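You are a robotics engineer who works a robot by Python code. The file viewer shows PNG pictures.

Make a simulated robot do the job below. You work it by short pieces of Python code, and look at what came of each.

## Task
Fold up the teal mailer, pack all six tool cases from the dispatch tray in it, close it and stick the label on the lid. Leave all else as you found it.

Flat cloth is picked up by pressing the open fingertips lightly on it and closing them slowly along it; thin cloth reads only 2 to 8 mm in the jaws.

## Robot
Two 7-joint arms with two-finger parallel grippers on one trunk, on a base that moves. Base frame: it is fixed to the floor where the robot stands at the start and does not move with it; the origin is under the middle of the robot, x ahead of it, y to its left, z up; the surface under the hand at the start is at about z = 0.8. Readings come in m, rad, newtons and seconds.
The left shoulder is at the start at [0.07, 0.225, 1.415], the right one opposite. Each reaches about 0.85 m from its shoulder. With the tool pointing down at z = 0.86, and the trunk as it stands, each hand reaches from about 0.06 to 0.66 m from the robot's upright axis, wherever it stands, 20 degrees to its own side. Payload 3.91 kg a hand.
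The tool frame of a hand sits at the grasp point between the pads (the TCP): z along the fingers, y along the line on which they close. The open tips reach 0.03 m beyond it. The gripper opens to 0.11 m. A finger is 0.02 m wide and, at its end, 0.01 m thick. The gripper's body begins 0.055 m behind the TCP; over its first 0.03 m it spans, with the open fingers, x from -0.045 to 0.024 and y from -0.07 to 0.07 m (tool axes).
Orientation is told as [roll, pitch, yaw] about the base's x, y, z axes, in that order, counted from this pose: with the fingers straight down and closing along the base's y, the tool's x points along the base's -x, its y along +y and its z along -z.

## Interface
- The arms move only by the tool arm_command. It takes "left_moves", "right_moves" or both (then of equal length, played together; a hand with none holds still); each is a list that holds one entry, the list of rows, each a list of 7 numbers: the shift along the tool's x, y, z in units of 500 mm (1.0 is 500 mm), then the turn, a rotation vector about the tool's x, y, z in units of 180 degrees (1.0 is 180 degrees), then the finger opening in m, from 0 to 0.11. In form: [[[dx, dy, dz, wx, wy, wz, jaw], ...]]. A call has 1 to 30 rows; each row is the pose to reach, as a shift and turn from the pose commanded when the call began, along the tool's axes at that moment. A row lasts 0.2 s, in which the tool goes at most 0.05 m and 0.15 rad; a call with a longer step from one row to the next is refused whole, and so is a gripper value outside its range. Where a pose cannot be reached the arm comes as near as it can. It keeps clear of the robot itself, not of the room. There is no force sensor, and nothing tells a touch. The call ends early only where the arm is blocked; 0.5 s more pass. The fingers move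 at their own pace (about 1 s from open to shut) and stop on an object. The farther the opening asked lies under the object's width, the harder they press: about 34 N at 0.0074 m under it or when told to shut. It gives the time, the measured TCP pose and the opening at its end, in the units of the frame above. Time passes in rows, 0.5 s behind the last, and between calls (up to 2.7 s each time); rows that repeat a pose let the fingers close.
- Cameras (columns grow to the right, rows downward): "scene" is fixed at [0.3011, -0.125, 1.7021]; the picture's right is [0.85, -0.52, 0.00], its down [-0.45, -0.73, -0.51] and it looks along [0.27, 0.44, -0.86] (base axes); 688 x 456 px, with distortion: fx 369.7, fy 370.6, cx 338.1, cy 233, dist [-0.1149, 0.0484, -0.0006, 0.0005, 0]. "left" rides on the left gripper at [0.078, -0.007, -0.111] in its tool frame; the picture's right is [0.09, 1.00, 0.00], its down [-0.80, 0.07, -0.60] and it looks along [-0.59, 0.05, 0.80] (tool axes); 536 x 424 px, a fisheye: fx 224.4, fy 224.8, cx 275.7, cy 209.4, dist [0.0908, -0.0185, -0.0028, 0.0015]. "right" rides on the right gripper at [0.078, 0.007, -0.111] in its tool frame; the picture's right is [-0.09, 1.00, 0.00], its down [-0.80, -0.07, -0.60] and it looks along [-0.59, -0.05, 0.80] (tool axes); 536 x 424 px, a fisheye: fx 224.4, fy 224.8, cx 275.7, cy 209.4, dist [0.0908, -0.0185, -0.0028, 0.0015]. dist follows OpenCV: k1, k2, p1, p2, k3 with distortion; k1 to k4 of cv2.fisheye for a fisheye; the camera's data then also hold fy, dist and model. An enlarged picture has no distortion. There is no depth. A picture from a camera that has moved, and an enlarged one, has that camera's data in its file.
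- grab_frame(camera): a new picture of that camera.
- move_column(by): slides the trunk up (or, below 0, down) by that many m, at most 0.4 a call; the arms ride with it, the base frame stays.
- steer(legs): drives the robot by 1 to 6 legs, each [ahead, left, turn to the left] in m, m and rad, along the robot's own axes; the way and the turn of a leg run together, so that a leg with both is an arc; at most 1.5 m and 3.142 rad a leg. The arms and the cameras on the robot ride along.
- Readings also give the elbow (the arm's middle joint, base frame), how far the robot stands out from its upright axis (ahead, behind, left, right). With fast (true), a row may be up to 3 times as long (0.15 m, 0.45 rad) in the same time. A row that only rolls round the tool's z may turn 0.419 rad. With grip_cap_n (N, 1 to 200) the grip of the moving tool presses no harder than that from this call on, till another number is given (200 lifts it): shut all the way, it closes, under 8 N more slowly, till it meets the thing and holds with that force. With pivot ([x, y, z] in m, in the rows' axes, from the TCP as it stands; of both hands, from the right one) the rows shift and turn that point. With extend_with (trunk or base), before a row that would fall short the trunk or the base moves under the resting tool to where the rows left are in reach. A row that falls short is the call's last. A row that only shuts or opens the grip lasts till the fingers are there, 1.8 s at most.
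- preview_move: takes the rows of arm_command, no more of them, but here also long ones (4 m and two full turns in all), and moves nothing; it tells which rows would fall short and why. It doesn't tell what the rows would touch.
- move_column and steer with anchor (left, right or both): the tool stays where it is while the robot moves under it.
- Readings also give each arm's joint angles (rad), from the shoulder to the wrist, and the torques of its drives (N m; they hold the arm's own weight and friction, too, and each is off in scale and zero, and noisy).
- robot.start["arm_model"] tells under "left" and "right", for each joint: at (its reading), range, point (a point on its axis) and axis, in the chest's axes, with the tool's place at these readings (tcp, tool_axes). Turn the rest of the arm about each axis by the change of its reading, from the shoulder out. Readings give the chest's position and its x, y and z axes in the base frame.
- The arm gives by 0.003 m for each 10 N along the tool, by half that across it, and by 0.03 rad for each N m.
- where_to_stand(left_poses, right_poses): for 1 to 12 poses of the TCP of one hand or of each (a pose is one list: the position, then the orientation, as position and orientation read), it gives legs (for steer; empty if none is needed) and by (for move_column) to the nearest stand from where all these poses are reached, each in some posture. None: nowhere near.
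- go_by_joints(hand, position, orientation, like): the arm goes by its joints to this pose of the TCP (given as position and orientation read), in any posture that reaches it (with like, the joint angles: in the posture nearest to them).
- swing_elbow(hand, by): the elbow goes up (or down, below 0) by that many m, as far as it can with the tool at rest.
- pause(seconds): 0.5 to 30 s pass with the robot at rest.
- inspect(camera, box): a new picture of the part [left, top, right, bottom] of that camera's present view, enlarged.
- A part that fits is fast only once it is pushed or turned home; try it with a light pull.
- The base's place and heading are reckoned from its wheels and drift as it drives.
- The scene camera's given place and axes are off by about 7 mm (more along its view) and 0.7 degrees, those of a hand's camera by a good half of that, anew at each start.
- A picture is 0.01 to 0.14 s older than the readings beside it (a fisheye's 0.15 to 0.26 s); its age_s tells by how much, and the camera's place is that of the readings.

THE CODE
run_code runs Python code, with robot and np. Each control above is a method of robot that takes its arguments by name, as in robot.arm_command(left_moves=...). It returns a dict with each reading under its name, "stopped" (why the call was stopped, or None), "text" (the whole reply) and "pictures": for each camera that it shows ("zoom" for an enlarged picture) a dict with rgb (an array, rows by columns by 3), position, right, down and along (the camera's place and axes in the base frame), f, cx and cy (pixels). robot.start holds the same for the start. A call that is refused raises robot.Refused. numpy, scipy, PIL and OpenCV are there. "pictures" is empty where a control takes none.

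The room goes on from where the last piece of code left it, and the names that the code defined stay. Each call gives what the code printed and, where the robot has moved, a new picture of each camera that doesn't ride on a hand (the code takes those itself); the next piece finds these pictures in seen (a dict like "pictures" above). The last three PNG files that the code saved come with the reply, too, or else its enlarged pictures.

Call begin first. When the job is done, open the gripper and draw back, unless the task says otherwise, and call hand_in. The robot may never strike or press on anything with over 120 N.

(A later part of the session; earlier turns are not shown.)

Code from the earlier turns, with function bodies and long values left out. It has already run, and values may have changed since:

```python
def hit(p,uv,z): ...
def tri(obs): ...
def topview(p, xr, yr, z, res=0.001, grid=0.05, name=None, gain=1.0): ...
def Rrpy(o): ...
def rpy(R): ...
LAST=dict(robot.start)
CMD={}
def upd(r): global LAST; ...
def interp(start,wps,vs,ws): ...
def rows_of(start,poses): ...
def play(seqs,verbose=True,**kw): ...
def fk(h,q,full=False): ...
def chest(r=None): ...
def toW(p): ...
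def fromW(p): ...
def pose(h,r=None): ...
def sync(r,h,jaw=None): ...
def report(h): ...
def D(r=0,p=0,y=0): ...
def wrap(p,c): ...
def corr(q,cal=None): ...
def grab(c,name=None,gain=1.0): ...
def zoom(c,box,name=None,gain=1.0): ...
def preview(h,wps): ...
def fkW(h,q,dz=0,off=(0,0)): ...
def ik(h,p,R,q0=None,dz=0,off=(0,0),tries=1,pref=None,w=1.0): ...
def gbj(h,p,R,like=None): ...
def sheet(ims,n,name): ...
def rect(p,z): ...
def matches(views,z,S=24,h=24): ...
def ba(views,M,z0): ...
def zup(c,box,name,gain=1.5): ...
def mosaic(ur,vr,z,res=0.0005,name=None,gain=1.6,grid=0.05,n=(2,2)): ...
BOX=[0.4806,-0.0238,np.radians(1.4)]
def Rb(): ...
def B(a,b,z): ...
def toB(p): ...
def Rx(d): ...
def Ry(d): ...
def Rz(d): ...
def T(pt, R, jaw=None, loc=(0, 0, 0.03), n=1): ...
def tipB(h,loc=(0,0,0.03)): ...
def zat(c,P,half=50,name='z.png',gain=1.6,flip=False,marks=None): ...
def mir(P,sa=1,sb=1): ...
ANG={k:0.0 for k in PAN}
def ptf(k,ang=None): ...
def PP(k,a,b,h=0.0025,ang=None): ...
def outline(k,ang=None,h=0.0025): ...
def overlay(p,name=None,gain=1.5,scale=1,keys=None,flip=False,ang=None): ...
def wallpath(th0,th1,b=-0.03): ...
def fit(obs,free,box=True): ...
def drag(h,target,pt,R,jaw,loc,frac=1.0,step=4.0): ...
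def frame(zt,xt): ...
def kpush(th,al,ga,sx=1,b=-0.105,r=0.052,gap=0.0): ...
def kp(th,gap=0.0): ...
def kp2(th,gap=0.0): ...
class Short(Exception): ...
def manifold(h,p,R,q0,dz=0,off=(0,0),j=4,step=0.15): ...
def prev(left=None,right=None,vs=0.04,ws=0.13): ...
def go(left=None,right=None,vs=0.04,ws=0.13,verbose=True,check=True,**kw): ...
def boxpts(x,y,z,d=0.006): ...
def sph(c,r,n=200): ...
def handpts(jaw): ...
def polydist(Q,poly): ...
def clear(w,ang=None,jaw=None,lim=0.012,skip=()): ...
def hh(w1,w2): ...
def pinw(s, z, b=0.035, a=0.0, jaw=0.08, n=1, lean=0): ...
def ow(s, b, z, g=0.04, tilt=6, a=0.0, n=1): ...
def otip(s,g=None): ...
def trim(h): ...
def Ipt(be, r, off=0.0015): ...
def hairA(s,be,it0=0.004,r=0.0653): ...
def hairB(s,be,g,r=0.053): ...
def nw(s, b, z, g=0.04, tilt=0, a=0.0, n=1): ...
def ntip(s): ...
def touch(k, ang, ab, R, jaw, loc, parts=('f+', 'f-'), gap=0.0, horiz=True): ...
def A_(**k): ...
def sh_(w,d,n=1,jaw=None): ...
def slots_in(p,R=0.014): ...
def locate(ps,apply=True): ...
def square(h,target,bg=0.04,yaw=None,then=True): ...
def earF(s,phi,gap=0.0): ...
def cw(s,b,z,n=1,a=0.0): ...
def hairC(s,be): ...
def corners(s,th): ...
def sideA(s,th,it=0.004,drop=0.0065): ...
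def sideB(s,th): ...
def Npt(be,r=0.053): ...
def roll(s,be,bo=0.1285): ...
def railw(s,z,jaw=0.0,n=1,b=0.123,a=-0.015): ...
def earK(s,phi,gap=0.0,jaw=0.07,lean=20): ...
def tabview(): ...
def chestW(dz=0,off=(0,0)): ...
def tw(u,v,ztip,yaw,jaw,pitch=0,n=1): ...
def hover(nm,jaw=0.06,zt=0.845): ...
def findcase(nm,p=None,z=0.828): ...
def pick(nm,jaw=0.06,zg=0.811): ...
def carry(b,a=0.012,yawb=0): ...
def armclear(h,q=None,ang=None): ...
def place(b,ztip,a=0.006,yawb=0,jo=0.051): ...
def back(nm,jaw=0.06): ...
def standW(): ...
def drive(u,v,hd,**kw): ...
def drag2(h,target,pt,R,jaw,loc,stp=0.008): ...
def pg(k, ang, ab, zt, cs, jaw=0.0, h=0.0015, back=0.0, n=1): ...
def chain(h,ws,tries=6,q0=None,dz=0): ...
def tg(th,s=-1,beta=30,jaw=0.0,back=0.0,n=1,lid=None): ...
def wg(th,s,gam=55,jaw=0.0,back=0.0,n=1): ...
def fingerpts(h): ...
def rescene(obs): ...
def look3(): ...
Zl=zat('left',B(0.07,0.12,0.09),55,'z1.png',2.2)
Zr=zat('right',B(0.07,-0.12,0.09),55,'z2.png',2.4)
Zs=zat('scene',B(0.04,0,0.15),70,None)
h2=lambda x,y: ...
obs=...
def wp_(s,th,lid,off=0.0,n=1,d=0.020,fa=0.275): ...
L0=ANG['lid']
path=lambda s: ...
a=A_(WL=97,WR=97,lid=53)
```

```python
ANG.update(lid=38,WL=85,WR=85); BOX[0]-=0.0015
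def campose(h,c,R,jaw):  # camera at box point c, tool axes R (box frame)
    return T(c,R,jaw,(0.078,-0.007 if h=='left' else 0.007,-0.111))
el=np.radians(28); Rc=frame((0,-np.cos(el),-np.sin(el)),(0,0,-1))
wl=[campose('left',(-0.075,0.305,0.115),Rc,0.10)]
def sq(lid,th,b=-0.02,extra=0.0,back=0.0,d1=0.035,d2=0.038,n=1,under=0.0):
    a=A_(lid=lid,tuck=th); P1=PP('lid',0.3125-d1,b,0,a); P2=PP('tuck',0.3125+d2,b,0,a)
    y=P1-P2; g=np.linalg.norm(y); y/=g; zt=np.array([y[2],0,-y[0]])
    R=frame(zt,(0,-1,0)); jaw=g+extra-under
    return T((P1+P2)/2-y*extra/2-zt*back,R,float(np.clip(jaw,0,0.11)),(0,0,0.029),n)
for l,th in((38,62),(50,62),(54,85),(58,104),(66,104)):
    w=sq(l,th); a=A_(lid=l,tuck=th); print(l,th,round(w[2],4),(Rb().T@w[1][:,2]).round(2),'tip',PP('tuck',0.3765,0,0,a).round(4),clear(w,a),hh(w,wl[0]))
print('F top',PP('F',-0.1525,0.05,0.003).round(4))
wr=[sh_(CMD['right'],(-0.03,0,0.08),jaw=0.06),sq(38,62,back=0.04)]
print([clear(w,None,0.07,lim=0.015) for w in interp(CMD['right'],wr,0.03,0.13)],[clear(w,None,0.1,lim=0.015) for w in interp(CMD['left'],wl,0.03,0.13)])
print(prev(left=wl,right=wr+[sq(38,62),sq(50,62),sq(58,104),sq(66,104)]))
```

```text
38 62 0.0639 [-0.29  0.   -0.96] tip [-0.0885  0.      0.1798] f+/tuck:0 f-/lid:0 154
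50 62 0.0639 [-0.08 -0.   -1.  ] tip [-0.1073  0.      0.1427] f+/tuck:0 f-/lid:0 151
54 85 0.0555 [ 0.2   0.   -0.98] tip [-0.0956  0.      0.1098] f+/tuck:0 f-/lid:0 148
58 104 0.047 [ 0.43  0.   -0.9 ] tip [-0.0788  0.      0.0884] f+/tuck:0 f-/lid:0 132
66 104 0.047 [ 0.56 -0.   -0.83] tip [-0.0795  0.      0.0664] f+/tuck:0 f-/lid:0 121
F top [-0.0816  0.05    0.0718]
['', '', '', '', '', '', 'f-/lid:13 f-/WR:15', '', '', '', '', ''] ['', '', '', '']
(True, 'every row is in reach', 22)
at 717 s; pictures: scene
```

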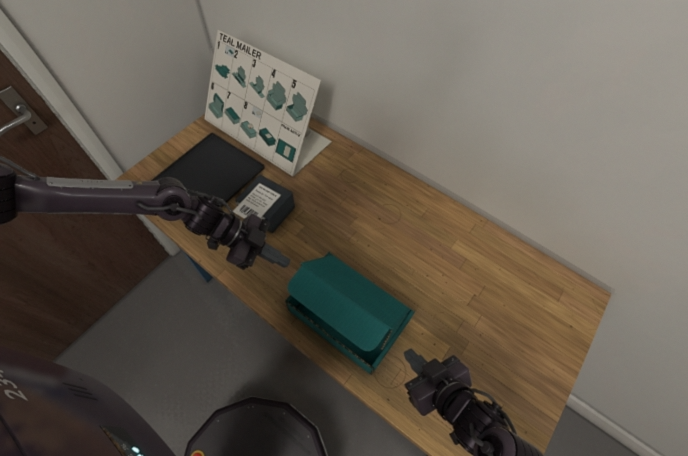

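```python
wr=[sh_(CMD['right'],(-0.03,0,0.12),jaw=0.06),sq(38,62,back=0.04)]
print([clear(w,None,0.07,lim=0.02) for w in interp(CMD['right'],wr,0.03,0.13)])
go(left=wl,right=wr,vs=0.03)
print(LAST['right_joint angles'])
def side(name='z1.png',P=(-0.03,0.05,0.12),half=85,gain=2.0):
    Z=zat('left',B(*P),half,None); overlay(Z,name,gain,1.7,keys=['lid','tuck','F','SL']); return Z
Zl=side()
pr=grab('right'); overlay(pr,'r.png',1.4,2,keys=['lid','tuck','F','SR'])
```

```text
['', '', '', '', '', '', '', '', '', '', '', '', '', '']
left pos [0.3592 0.1836 0.9319] rpy [  0.6 -61.8 -92. ] jaw 0.0997 err mm [-0.3  0.6  0.1] rot err [ 0.2 -0.3 -0.5]
right pos [ 0.4123 -0.0095  1.0426] rpy [16.6  0.4 88.9] jaw 0.0642 err mm [ 0.8 -1.2  0.2] rot err [-0.4 -0.2 -0.1]
[1.433, 0.059, -1.794, 0.974, -1.48, 0.241, 0.915]
at 720 s; pictures: scene, z1.png, r.png
```

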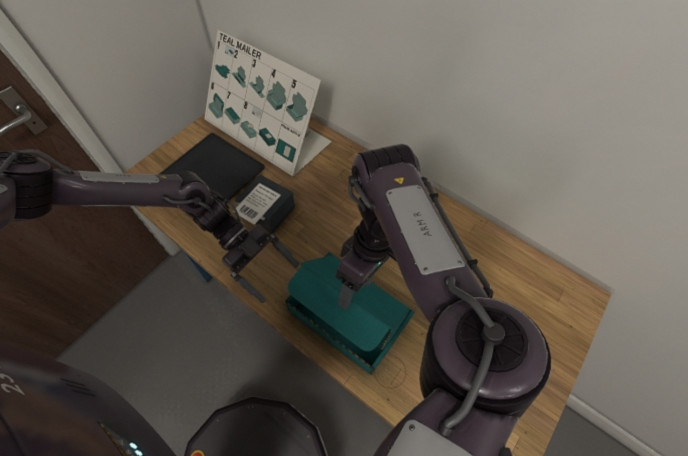

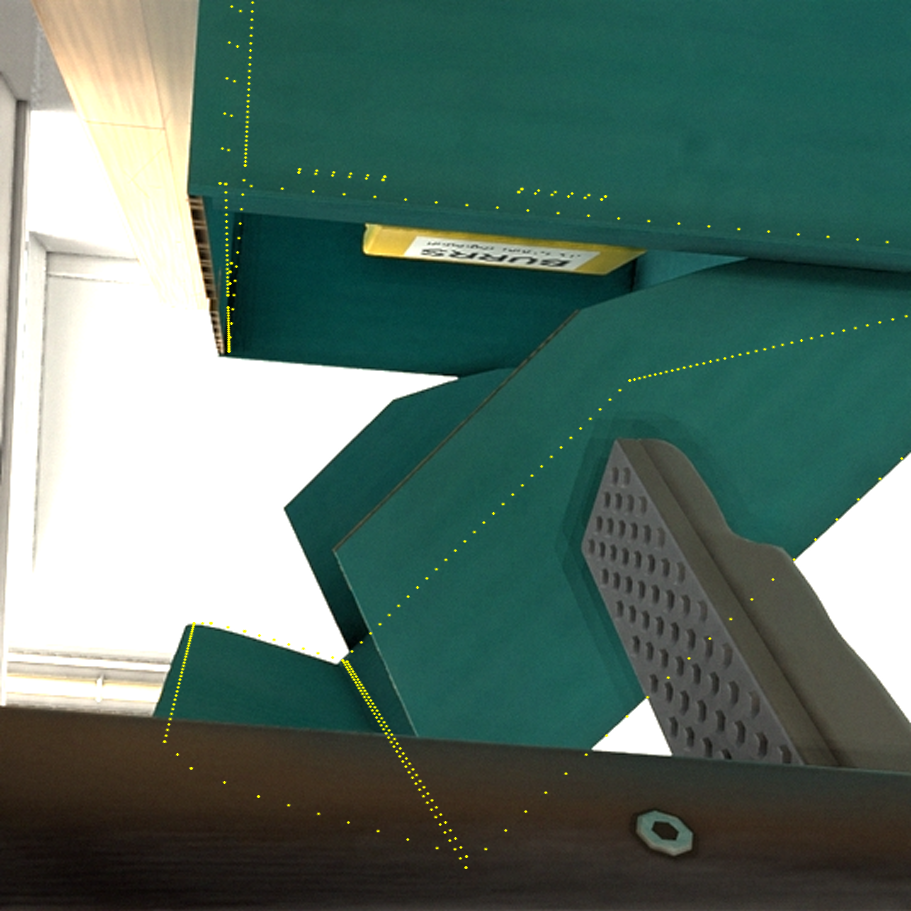

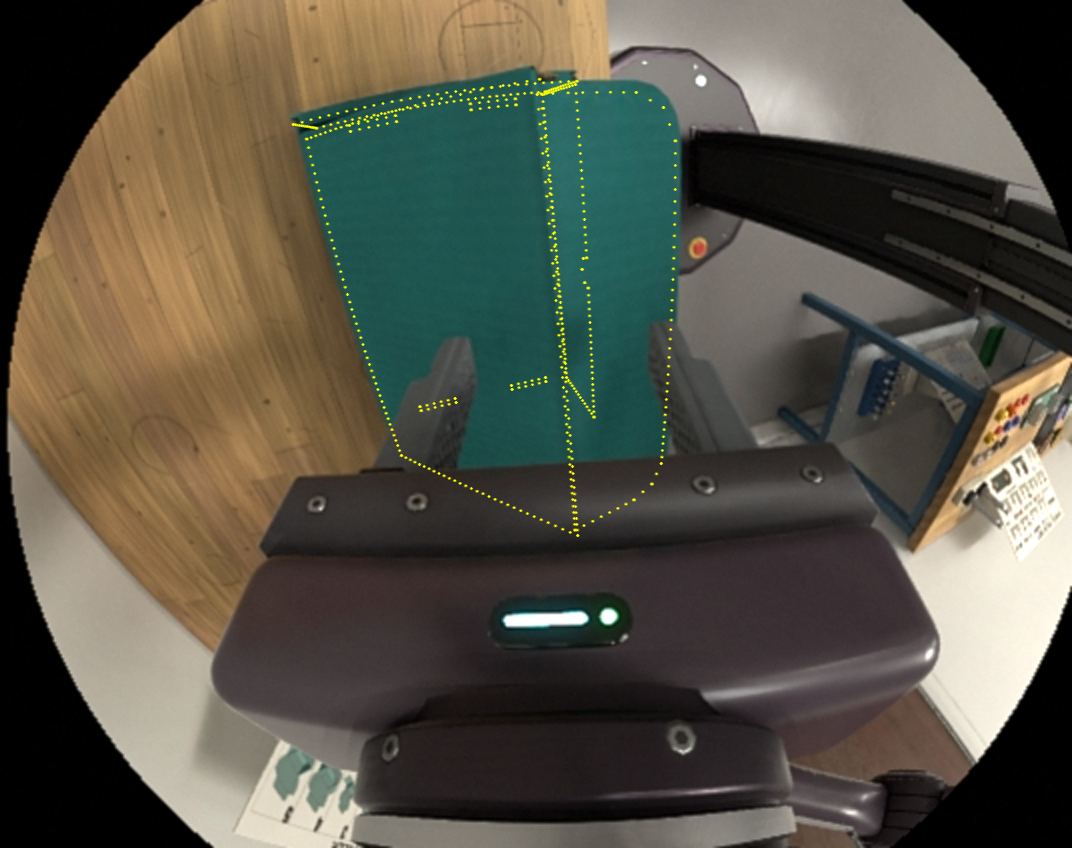

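```python
trim('right')
go(right=[sq(38,62,back=0.015),sq(38,62),sq(42,62),sq(46,62),sq(50,62)],grip_cap_n=20)
go(right=[sq(51,72,n=2),sq(52,83,n=2,under=0.0005),sq(53,93,n=3,under=0.001)])
ANG.update(lid=53,tuck=93)
Zl=side()
pr=grab('right'); overlay(pr,'r.png',1.4,2,keys=['lid','tuck','F','SR'])
```

```text
right pos [ 0.3753 -0.0033  0.9811] rpy [ 4.8  0.1 89. ] jaw 0.0644 err mm [0.5 4.4 1.2] rot err [-0.1 -0.   0. ]
right pos [ 0.3657 -0.0057  0.9671] rpy [-14.1  -0.4  89.2] jaw 0.0515 err mm [-2.   1.8  2.6] rot err [0.4 0.6 0.2]
at 723 s; pictures: scene, z1.png, r.png
```

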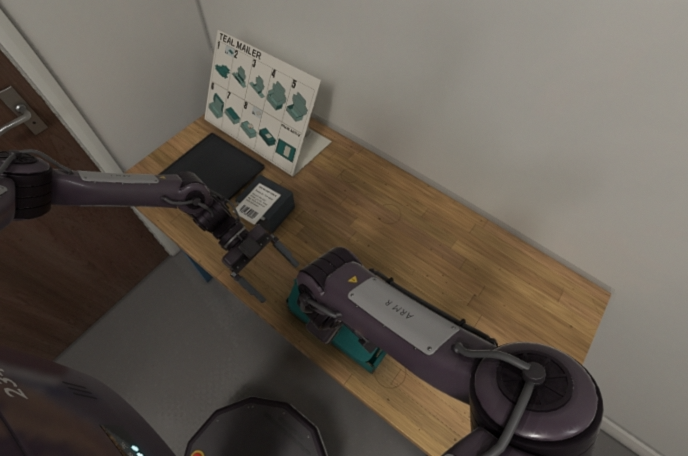

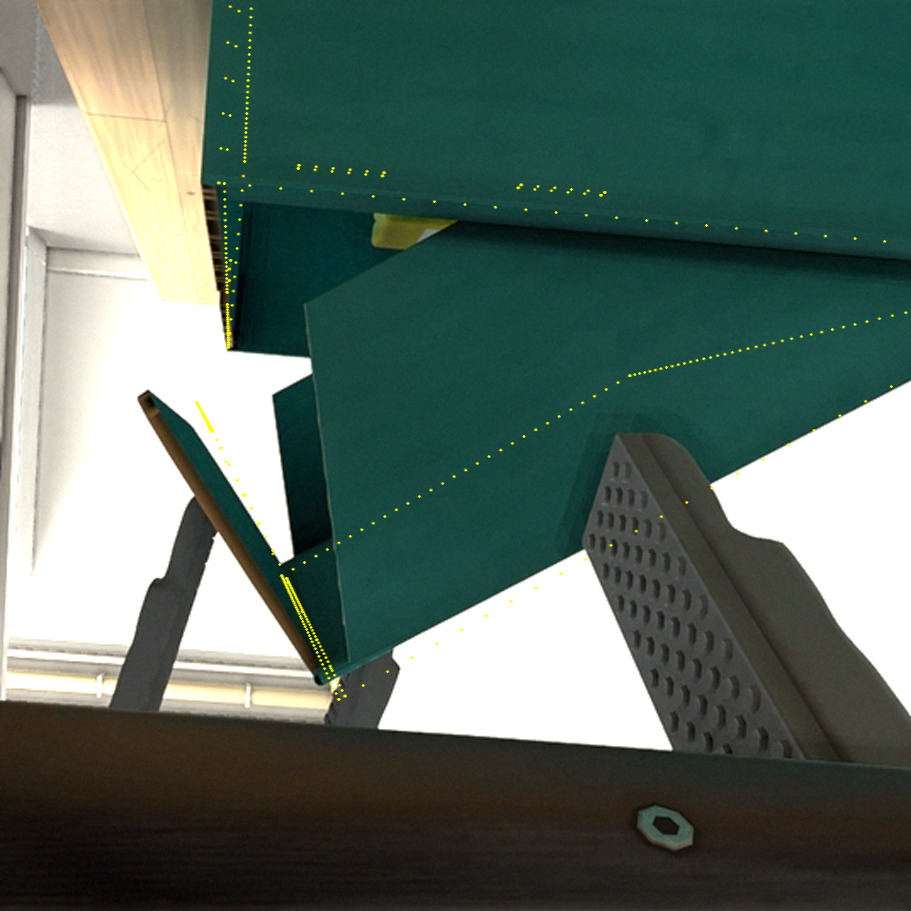

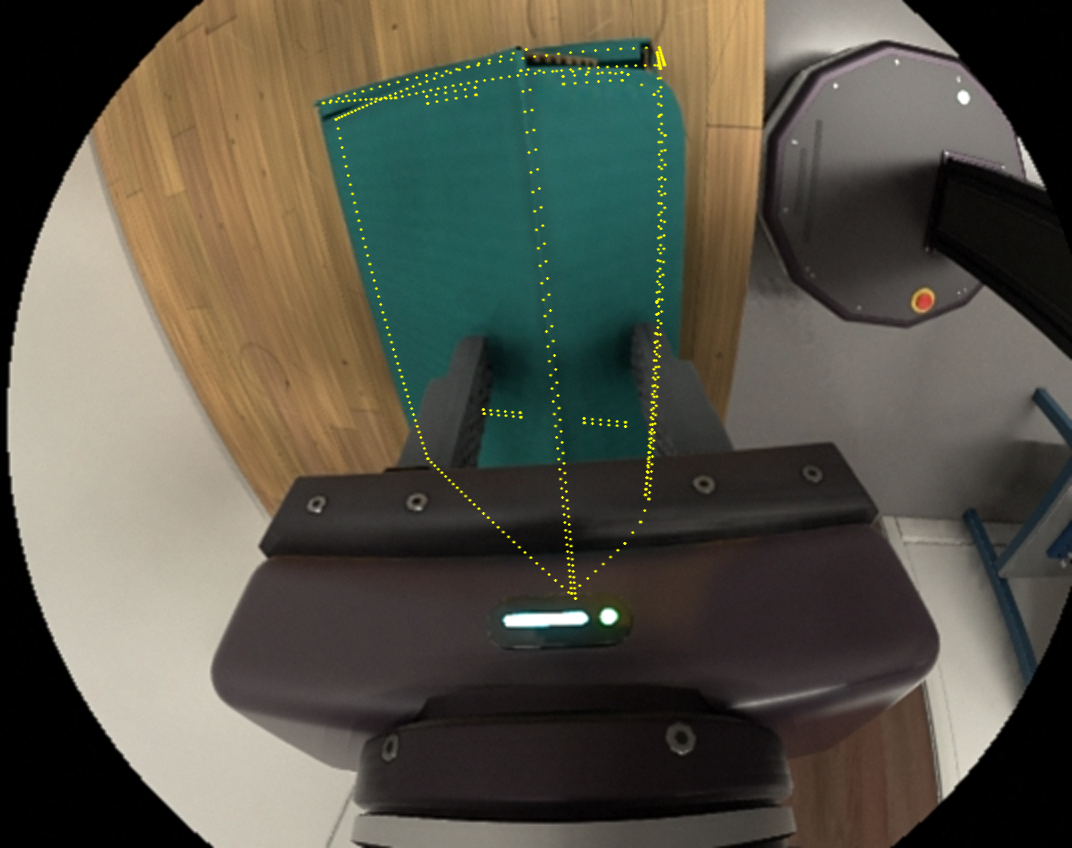

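```python
hs=lambda x,y,s=1.7:((x+.5)/s-.5,(y+.5)/s-.5)
obs=[(Zl,('tuck',0.3765,0.095,0.0015),hs(145,397)),(Zl,('lid',0.3125,0.1152,0),hs(320,684)),(Zl,('lid',0.3115,-0.11,0.003),hs(281,567)),(Zl,('SL',-0.083,0.1975,0),hs(203,184)),(Zl,('F',-0.1525,-0.12,0),hs(228,349)),
(Zl,('WL',0.284,0.1765,0),hs(307,303)),(Zl,('WR',0.284,-0.1765,0.003),hs(273,397)),
(pr,('lid',0.3125,-0.1152,0),h2(521,46)),(pr,('SR',-0.083,-0.1975,0),h2(651,38)),(pr,('SR',0.083,-0.1975,0),h2(315,102)),(pr,('tuck',(0.3765,0.09,0),(0.3765,-0.09,0)),h2(685,200)),(pr,('lid',(0.153,0.09,0),(0.153,-0.09,0)),h2(365,280))]
fit(obs,['K','lid','tuck','WL','WR'])
def contacts(h='right'):
    p,R=pose(h); j=LAST[h+'_grip_width']/2
    for sy in(1,-1):
        X=toB(p+R@np.array([0,sy*j,0.03]))
        for k in('lid','tuck'):
            Q,t=ptf(k); Y=(X-t)@Q
            if abs(Y[2])<0.012: print(sy,k,(Y-[0.3125,0,0]).round(4))
contacts(); print('tip',PP('tuck',0.3765,0,0).round(4),'F',PP('F',-0.1525,0.05,0.003).round(4))
```

```text
BOX 0.4251 0.0112 0.19 {'K': 93.0, 'lid': 54.7, 'tuck': 85.9, 'WL': 80.9, 'WR': 88.0} res [0.4 0.4 1.9 0.7 1.1 1.  0.7 0.4 0.6 1.7 0.5 1.8]
1 tuck [ 0.033  -0.0162 -0.    ]
-1 lid [-0.0318 -0.0172 -0.0033]
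tip [-0.0955  0.      0.1068] F [-0.0816  0.05    0.0718]
at 723 s; pictures: none, as the robot has not moved
```

```python
kw=dict(b=-0.017,d1=0.032,d2=0.033,under=0.002)
ws=[sq(55,90,n=2,**kw),sq(55.5,100,n=2,**kw),sq(56,110,n=4,**kw)]; print([round(w[2],4) for w in ws])
go(right=ws)
ANG.update(lid=56,tuck=108)
Zl=side()
pr=grab('right'); overlay(pr,'r.png',1.4,2,keys=['lid','tuck','F','SR'])
```

```text
[0.0457, 0.0417, 0.0373]
right pos [ 0.3638 -0.0042  0.9582] rpy [-24.9  -0.2  90.2] jaw 0.0376 err mm [-1.   1.7  1.3] rot err [0.2 0.3 0. ]
at 725 s; pictures: scene, z1.png, r.png
```

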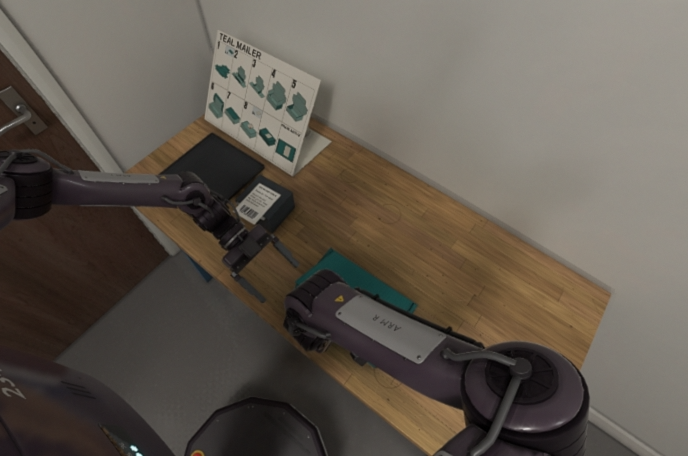

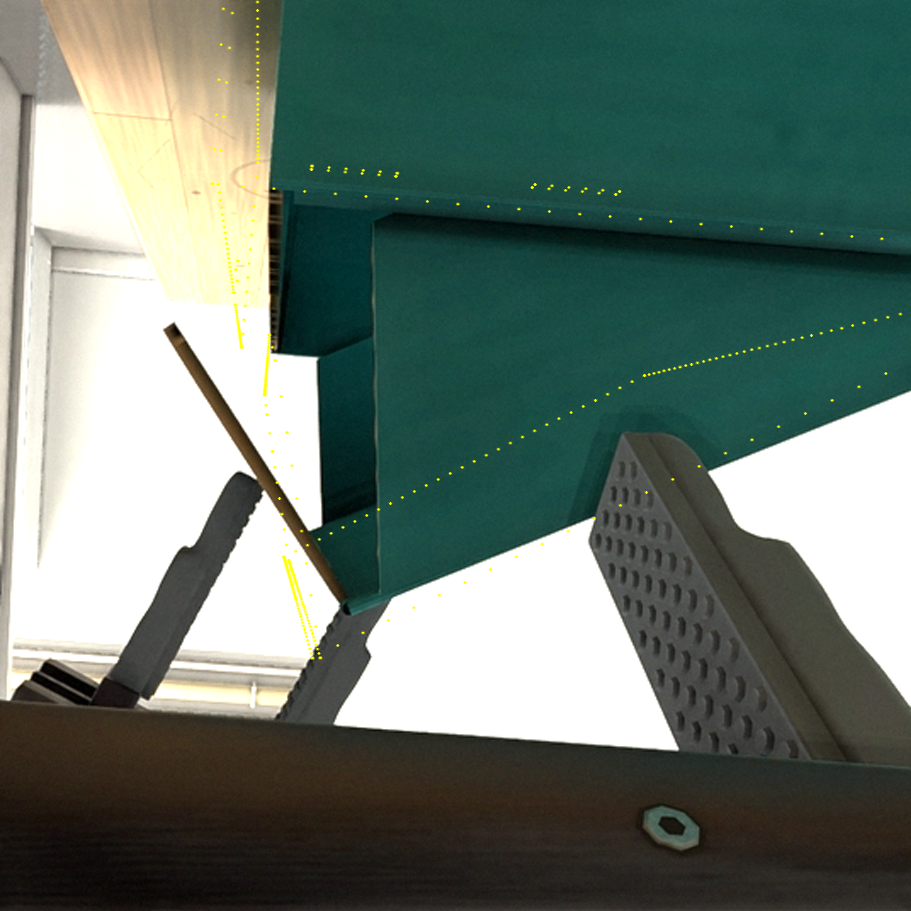

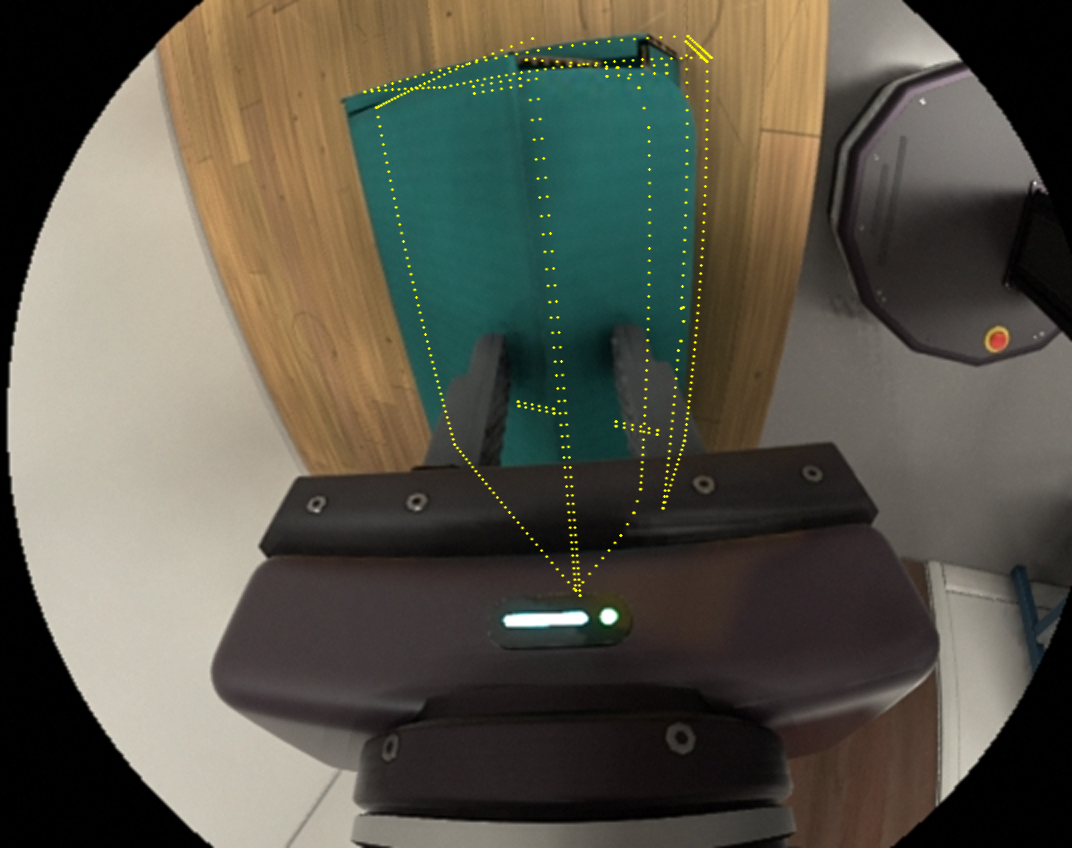

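```python
obs=[(Zl,('tuck',0.3765,0.095,0.0015),hs(170,327)),(Zl,('lid',0.3125,0.1152,0),hs(347,613)),(Zl,('lid',0.3115,-0.11,0.003),hs(311,530)),(Zl,('SL',-0.083,0.1975,0),hs(270,188)),(Zl,('F',-0.1525,-0.12,0),hs(272,351)),
(pr,('lid',0.3125,-0.1152,0),h2(516,52)),(pr,('SR',-0.083,-0.1975,0),h2(647,34)),(pr,('SR',0.083,-0.1975,0),h2(341,99)),(pr,('tuck',(0.3765,0.09,0),(0.3765,-0.09,0)),h2(694,200)),(pr,('lid',(0.153,0.09,0),(0.153,-0.09,0)),h2(387,280))]
fit(obs,['K','lid','tuck']); ANG.update(WL=86,WR=86); contacts(); print('tip',PP('tuck',0.3765,0,0).round(4),'K',PP('K',0.135,0,0).round(4))
Rk=D(0,0,-180)
def bs(a,z=0.055,b=0.012,n=1): return T((a,b,z),Rk,0.09,(-0.01,0,0.03),n)
wl=[sh_(CMD['left'],(0,0.02,0.06)),T((0.08,0.18,0.17),Rx(-35)@D(0,0,-110),0.09),T((0.13,0.10,0.12),D(0,0,-160),0.09),bs(0.11,0.09),bs(0.10)]
path=interp(CMD['left'],wl,0.03,0.13); rw=(CMD['right'][0],CMD['right'][1],0.04)
print([clear(w,None,0.1,lim=0.015) for w in path],min(hh(w,rw) for w in path)); print(prev(left=wl+[bs(0.08)]))
```

```text
BOX 0.4382 0.0132 1.36 {'K': 92.3, 'lid': 61.4, 'tuck': 78.9} res [0.5 0.7 0.9 0.9 1.1 1.2 0.8 2.7 0.5 2.6]
1 tuck [ 0.0251 -0.0154  0.001 ]
-1 lid [-0.0185 -0.0162 -0.0034]
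tip [-0.1037  0.      0.0928] K [0.0811 0.     0.0543]
['', '', '', '', '', '', '', '', '', '', '', '', '', '', '', '', '', '', '', '', '', '', '', ''] 97
(False, 'left hand would fall short: row 16, 17, 18, 19, 20, 21 (row 16: joint 3 at its end (1 is at the shoulder); short by 0.013 m and 0.122 rad; the last pose is in reach with the trunk moved by -0.15 m; with extend_with the robot looks for a place from which the rows are in reach)', 21)
at 725 s; pictures: scene
```

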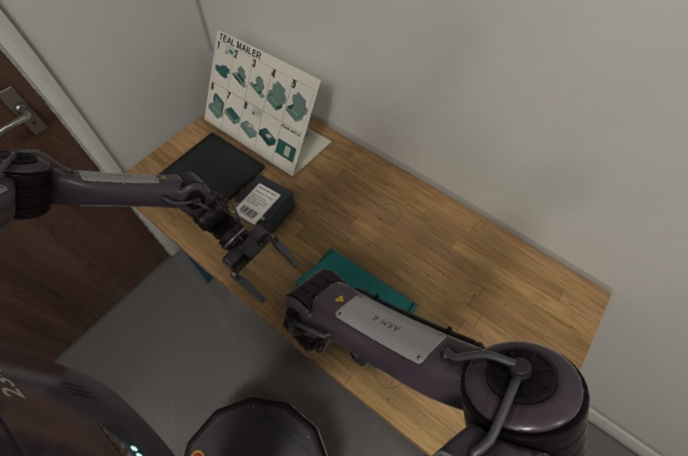

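```python
def bs(da=0.0,z=0.05,b=0.015,n=1,pit=12,yaw=-180):
    R=Ry(-pit)@D(0,0,yaw); ah=PP('K',0.153,0,0)[0]+0.0005
    return T((ah+da+(0.073-z)*np.tan(np.radians(pit)),b,z),R,0.09,(-0.01,0,0.03),n)
for pit in (8,12,16,20):
    wl=[sh_(CMD['left'],(0,0.02,0.06)),T((0.08,0.18,0.17),Rx(-35)@D(0,0,-110),0.09),T((0.12,0.12,0.12),Ry(-pit)@D(0,0,-150),0.09),bs(0.02,0.09,pit=pit),bs(0.015,pit=pit)]
    print(pit,prev(left=wl+[bs(0,pit=pit)])[1][:150],clear(bs(0,pit=pit),A_(lid=45),lim=0.02), ik('left',*bs(0,pit=pit)[:2]))
```

```text
8 every row is in reach motor/lid:14 f+/K:1 f+/lid:2 f-/K:1 f-/lid:2 (array([ 0.8383,  0.    , -0.9628,  0.6072, -0.8329, -0.8103, -1.5698]), np.float64(0.0268878663418252), np.float64(0.05226411412031681))
12 every row is in reach motor/lid:9 f+/K:1 f+/lid:1 f-/K:1 f-/lid:1 (array([ 0.8265,  0.    , -1.0002,  0.6283, -0.7553, -0.8115, -1.587 ]), np.float64(0.01808497466812829), np.float64(0.033381077611900734))
16 every row is in reach motor/lid:4 f+/K:1 f+/lid:1 f-/K:1 f-/lid:1 (array([ 0.8159,  0.    , -1.0447,  0.6467, -0.6734, -0.8087, -1.6012]), np.float64(0.00967337921003899), np.float64(0.016818022829764943))
20 every row is in reach rail/lid:16 motor/lid:0 f+/K:1 f+/lid:1 f-/K:1 f-/lid:1 (array([ 0.8051,  0.    , -1.0937,  0.6627, -0.5857, -0.804 , -1.615 ]), np.float64(0.0017857508009080185), np.float64(0.0029039646323088734))
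at 725 s; pictures: scene
```

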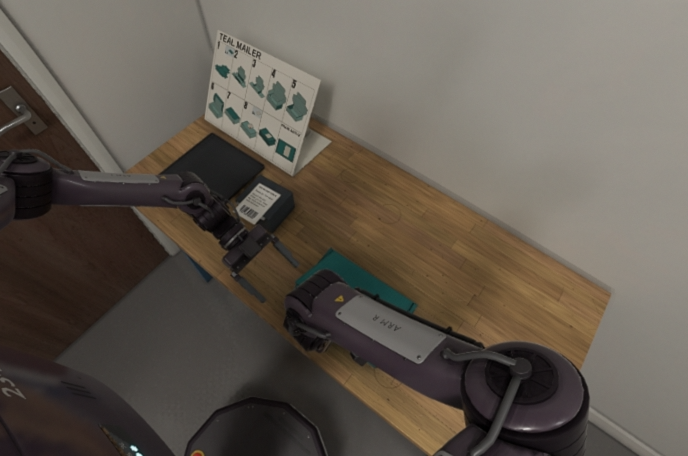

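```python
go(right=[sq(58,75,extra=0.006,n=3,d1=0.025,d2=0.035),sq(52,68,extra=0.01,back=0.004,n=2,d1=0.025,d2=0.04),sq(45,68,extra=0.0,back=0.02,n=2,d1=0.025,d2=0.044)])
pit=12
wl=[sh_(CMD['left'],(0,0.02,0.06)),T((0.08,0.18,0.17),Rx(-35)@D(0,0,-110),0.09),T((0.12,0.12,0.12),Ry(-pit)@D(0,0,-150),0.09),bs(0.02,0.09),bs(0.012)]
go(left=wl,vs=0.03)
print(LAST['left_joint angles'],LAST['chest position'])
ANG.update(lid=48,tuck=70)
pl=grab('left'); overlay(pl,'l.png',1.4,2,keys=['lid','tuck','K','SL','SR'])
pr=grab('right'); overlay(pr,'r.png',1.4,2,keys=['lid','tuck','F','SR'])
```

```text
right pos [ 0.3881 -0.0077  1.0115] rpy [-1.5 -0.1 91.2] jaw 0.0601 err mm [-0.6  0.2 -1. ] rot err [ 0.1  0.  -0.1]
left pos [0.5409 0.0263 0.8787] rpy [  -0.3   12.  -179.1] jaw 0.0897 err mm [ 1.8 -4.4 -2.7] rot err [ 0.3  0.  -0.4]
[0.956, -0.244, -0.831, 0.134, -0.538, -0.756, -1.939] [0.0108, -0.067, 1.4194]
at 734 s; pictures: scene, l.png, r.png
```

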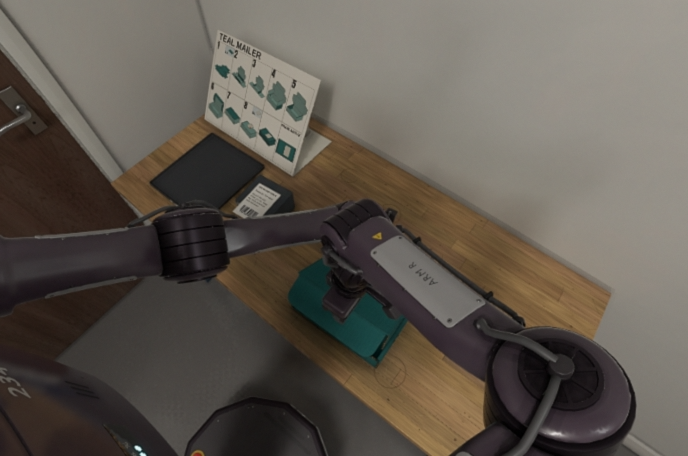

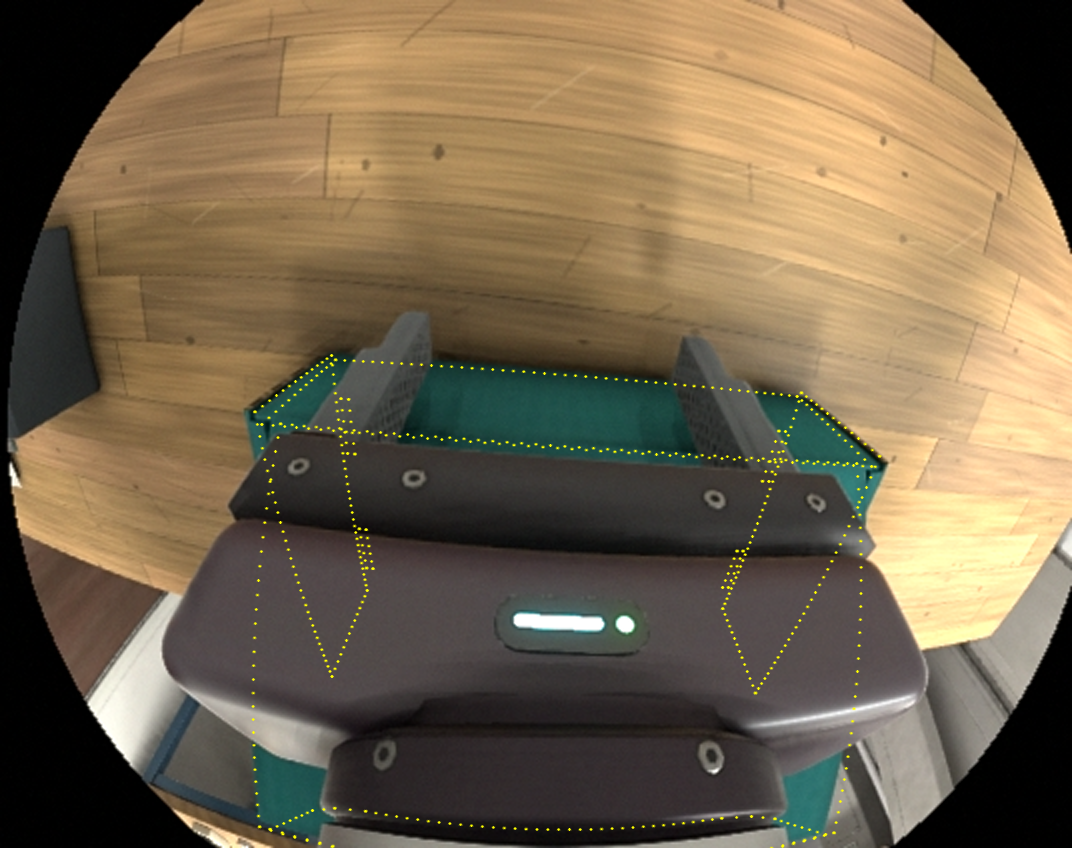

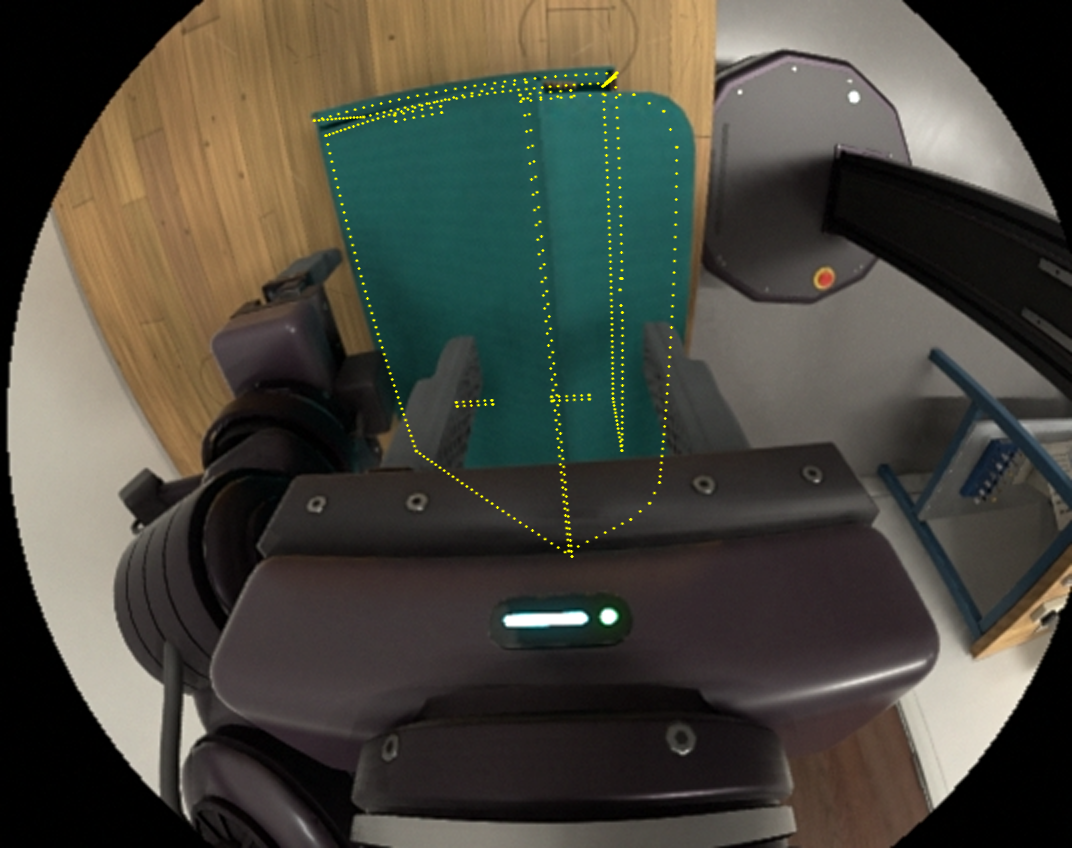

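```python
trim('left')
go(left=[bs(0.004),bs(0.0,n=2)])
BOX[0]-=0.02; BOX[2]=np.radians(0.0)
go(left=[bs(0.0,n=5)],right=[sq(48,68,back=0.02,d1=0.025,d2=0.044,n=5,b=-0.012)])
print(LAST['left_joint angles'],LAST['right_joint angles'])
pl=grab('left'); overlay(pl,'l.png',1.4,2,keys=['lid','tuck','K','SL','SR'])
Zr=zat('right',B(-0.02,-0.115,0.10),115,None); overlay(Zr,'r.png',1.8,2,keys=['lid','tuck','F','SR'])
Zs=zat('scene',B(-0.03,0,0.1),65,None); overlay(Zs,'z1.png',1.8,2,keys=['lid','tuck','F','SR'])
```

```text
left pos [0.5275 0.0317 0.8852] rpy [   0.    12.4 -178.6] jaw 0.0898 err mm [0.3 1.4 3.8] rot err [ 0.  -0.4 -0. ]
left pos [0.5073 0.0307 0.8846] rpy [   0.2   12.3 -179.9] jaw 0.0897 err mm [-0.2  2.5  3.2] rot err [-0.2 -0.3  0.1]
right pos [0.3601 0.0011 1.0063] rpy [-4.5 -0.2 90.4] jaw 0.0601 err mm [-0.9 -0.1  0.8] rot err [0.2 0.1 0.4]
[0.834, -0.014, -1.035, 0.637, -0.799, -0.82, -1.534] [1.501, 0.223, -1.984, 1.607, -1.124, -0.166, 1.358]
at 737 s; pictures: scene, l.png, r.png, z1.png
```

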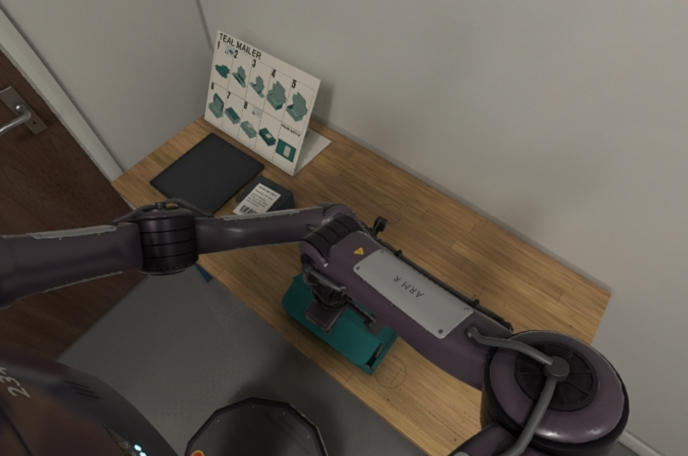

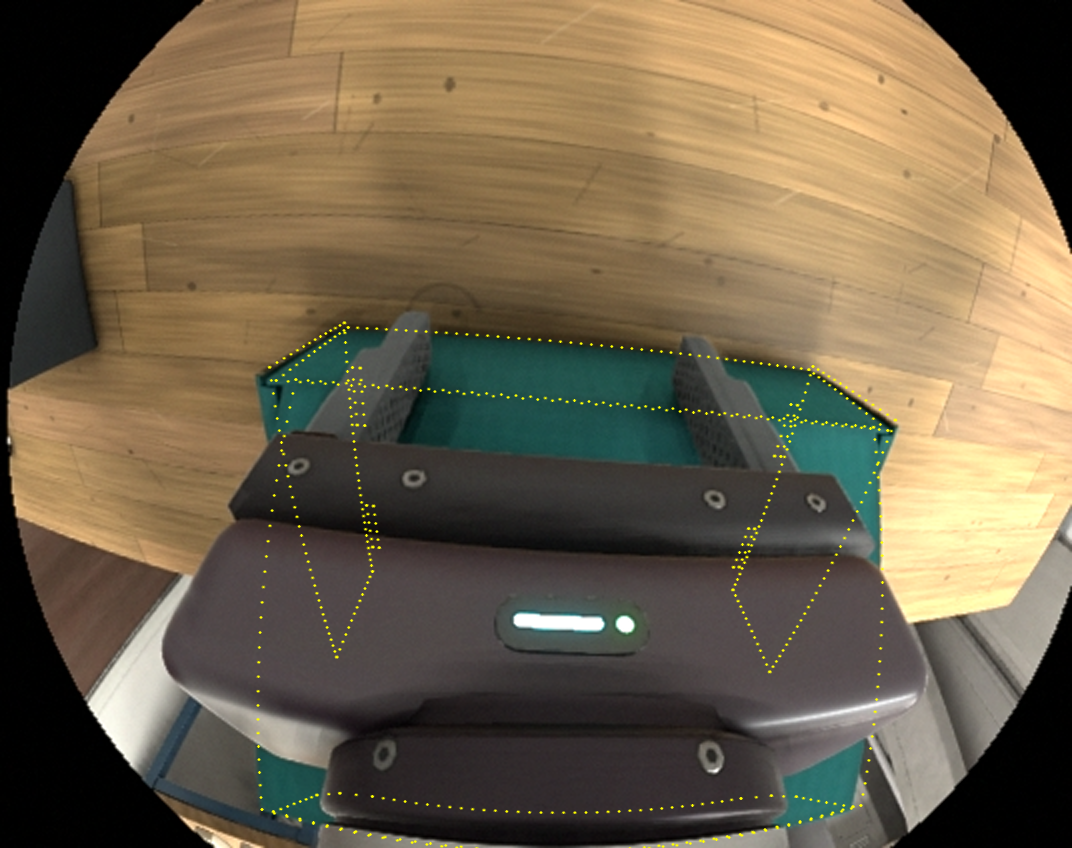

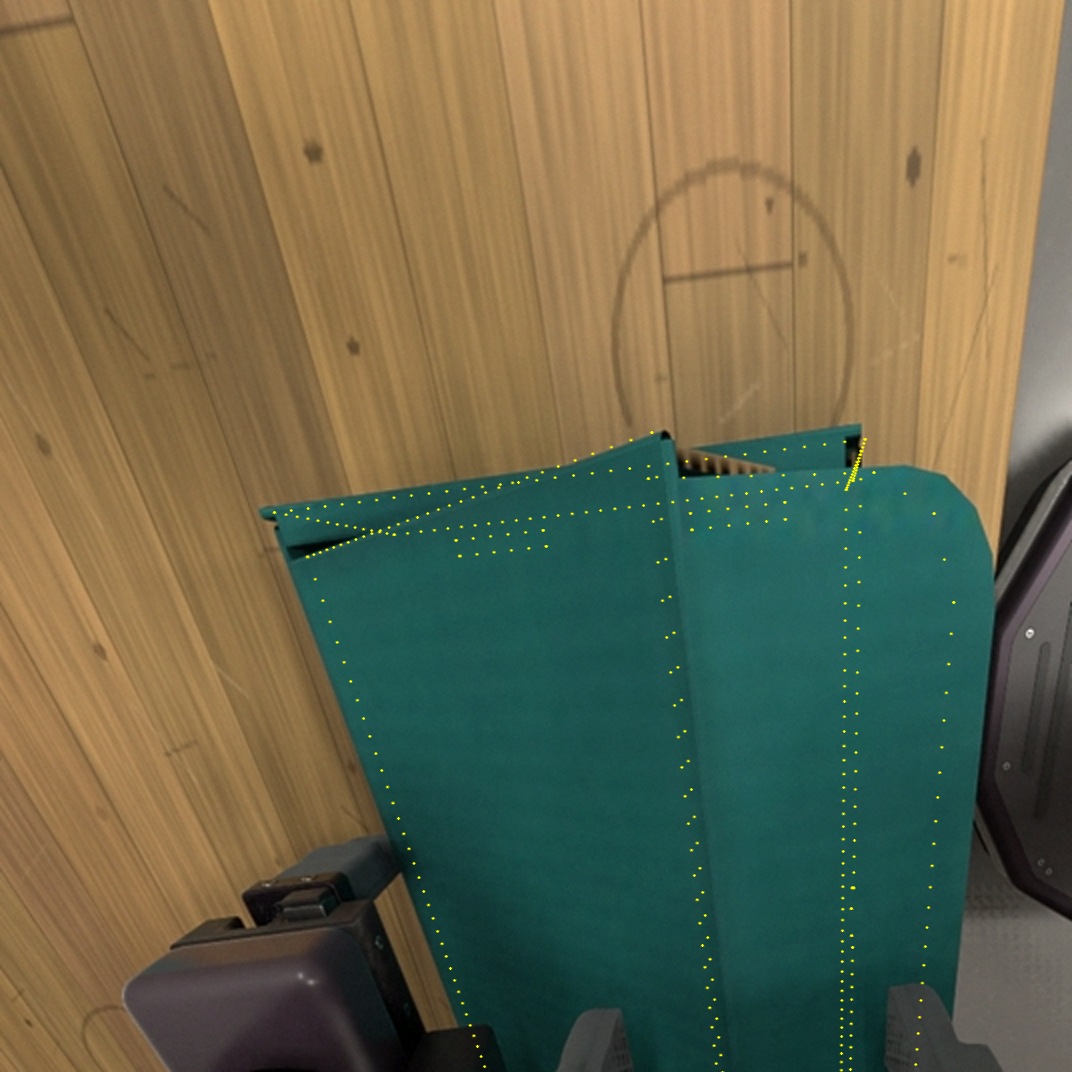

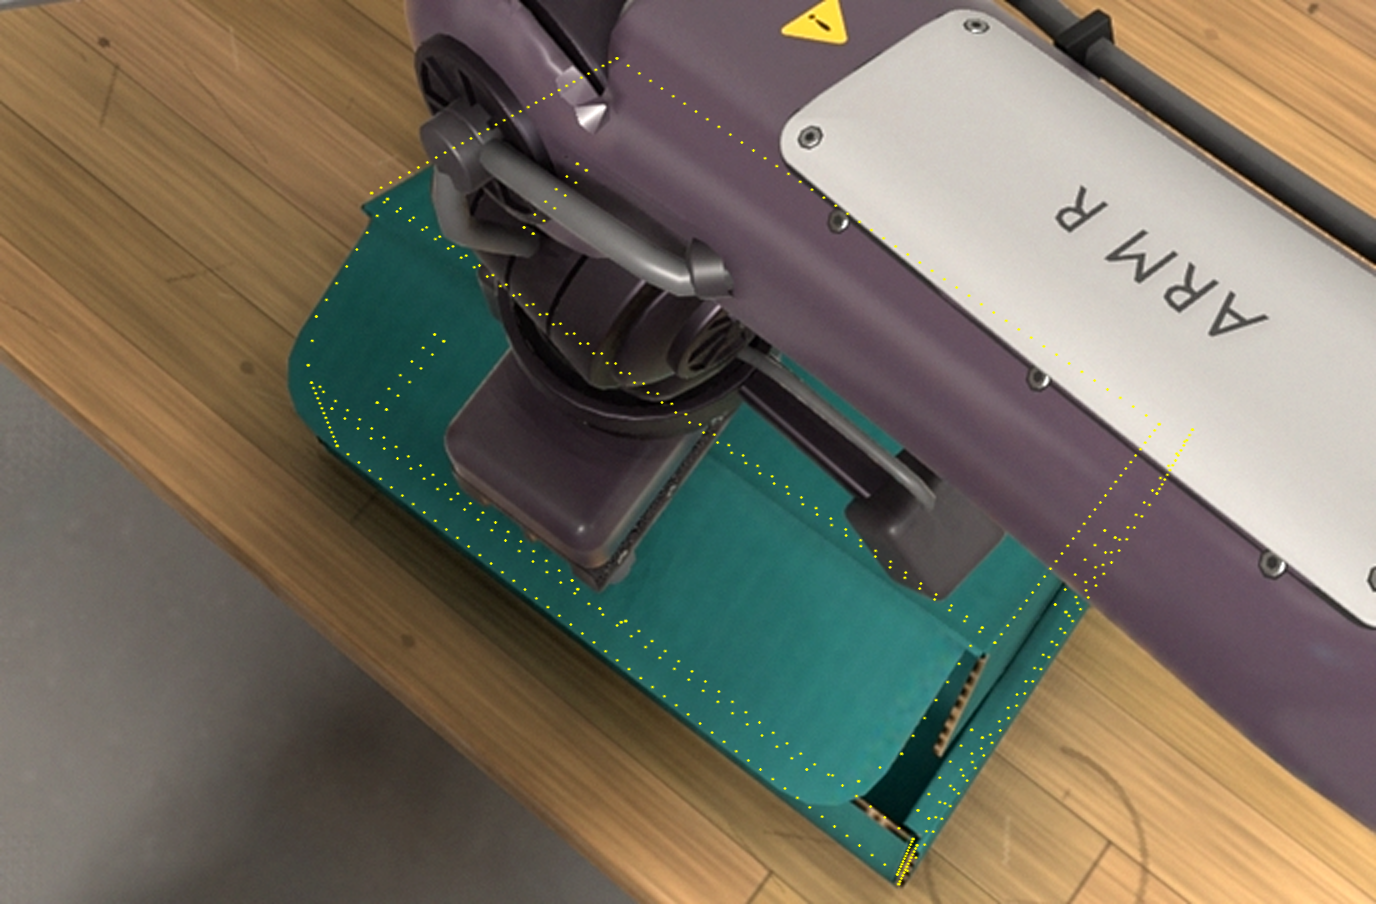

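```python
TL=lambda:('tuck',(0.3765,0.09,0),(0.3765,-0.09,0))
obs=[(Zr,('lid',0.3125,-0.1152,0),h2(665,431)),(Zr,('SR',-0.083,-0.1975,0),h2(860,425)),(Zr,('SR',0.083,-0.1975,0),h2(260,510)),(Zr,TL(),h2(988,640)),(Zr,TL(),h2(958,940)),(Zr,('lid',(0.153,0.09,0),(0.153,-0.09,0)),h2(345,700)),
(Zs,('lid',0.3125,0.1152,0),h2(361,208)),(Zs,('lid',0.3125,-0.1152,0),h2(985,656)),(Zs,TL(),h2(450,540)),(Zs,TL(),h2(750,765)),(pl,('SL',0.083,0.1975,0),h2(256,376)),(pl,('SR',0.083,-0.1975,0),h2(898,428))]
fit(obs,['K','lid','tuck'])
L0,T0=ANG['lid'],ANG['tuck']
kw=dict(b=-0.008,d1=0.028,d2=0.046)
trim('right')
ws=[sq(L0,T0,back=0.008,**kw),sq(L0,T0,n=2,**kw),sq(L0+0.5,76,n=3,**kw),sq(L0+0.5,85,n=3,**kw),sq(L0+1,94,n=3,**kw)]
print([round(w[2],4) for w in ws],[(Rb().T@w[1][:,2]).round(2) for w in ws],hh(ws[1],(CMD['left'][0],CMD['left'][1],0.09)))
go(right=ws)
ANG.update(lid=L0+1,tuck=94)
def rlook():
    Zr=zat('right',B(-0.06,-0.11,0.10),75,None); overlay(Zr,'r.png',1.8,2,keys=['lid','tuck','F','SR'])
    Zs=zat('scene',B(-0.06,-0.03,0.1),55,None); overlay(Zs,'z1.png',1.8,2,keys=['lid','tuck','F','SR']); return Zr,Zs
Zr,Zs=rlook()
```

```text
BOX 0.4168 0.0141 0.78 {'K': 91.1, 'lid': 52.4, 'tuck': 62.0} res [1.3 0.9 3.1 0.1 0.3 0.1 1.  1.1 0.4 0.8 1.7 3.9]
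[0.0654, 0.0654, 0.0609, 0.0575, 0.0539] [array([ 0.05, -0.  , -1.  ]), array([ 0.05, -0.  , -1.  ]), array([ 0.22,  0.  , -0.98]), array([ 0.32,  0.  , -0.95]), array([ 0.43,  0.  , -0.9 ])] 1
right pos [0.355  0.0063 0.9645] rpy [-25.3   0.   90.4] jaw 0.054 err mm [0.7 1.  0.4] rot err [-0.   0.3 -0.4]
at 740 s; pictures: scene, r.png, z1.png
```

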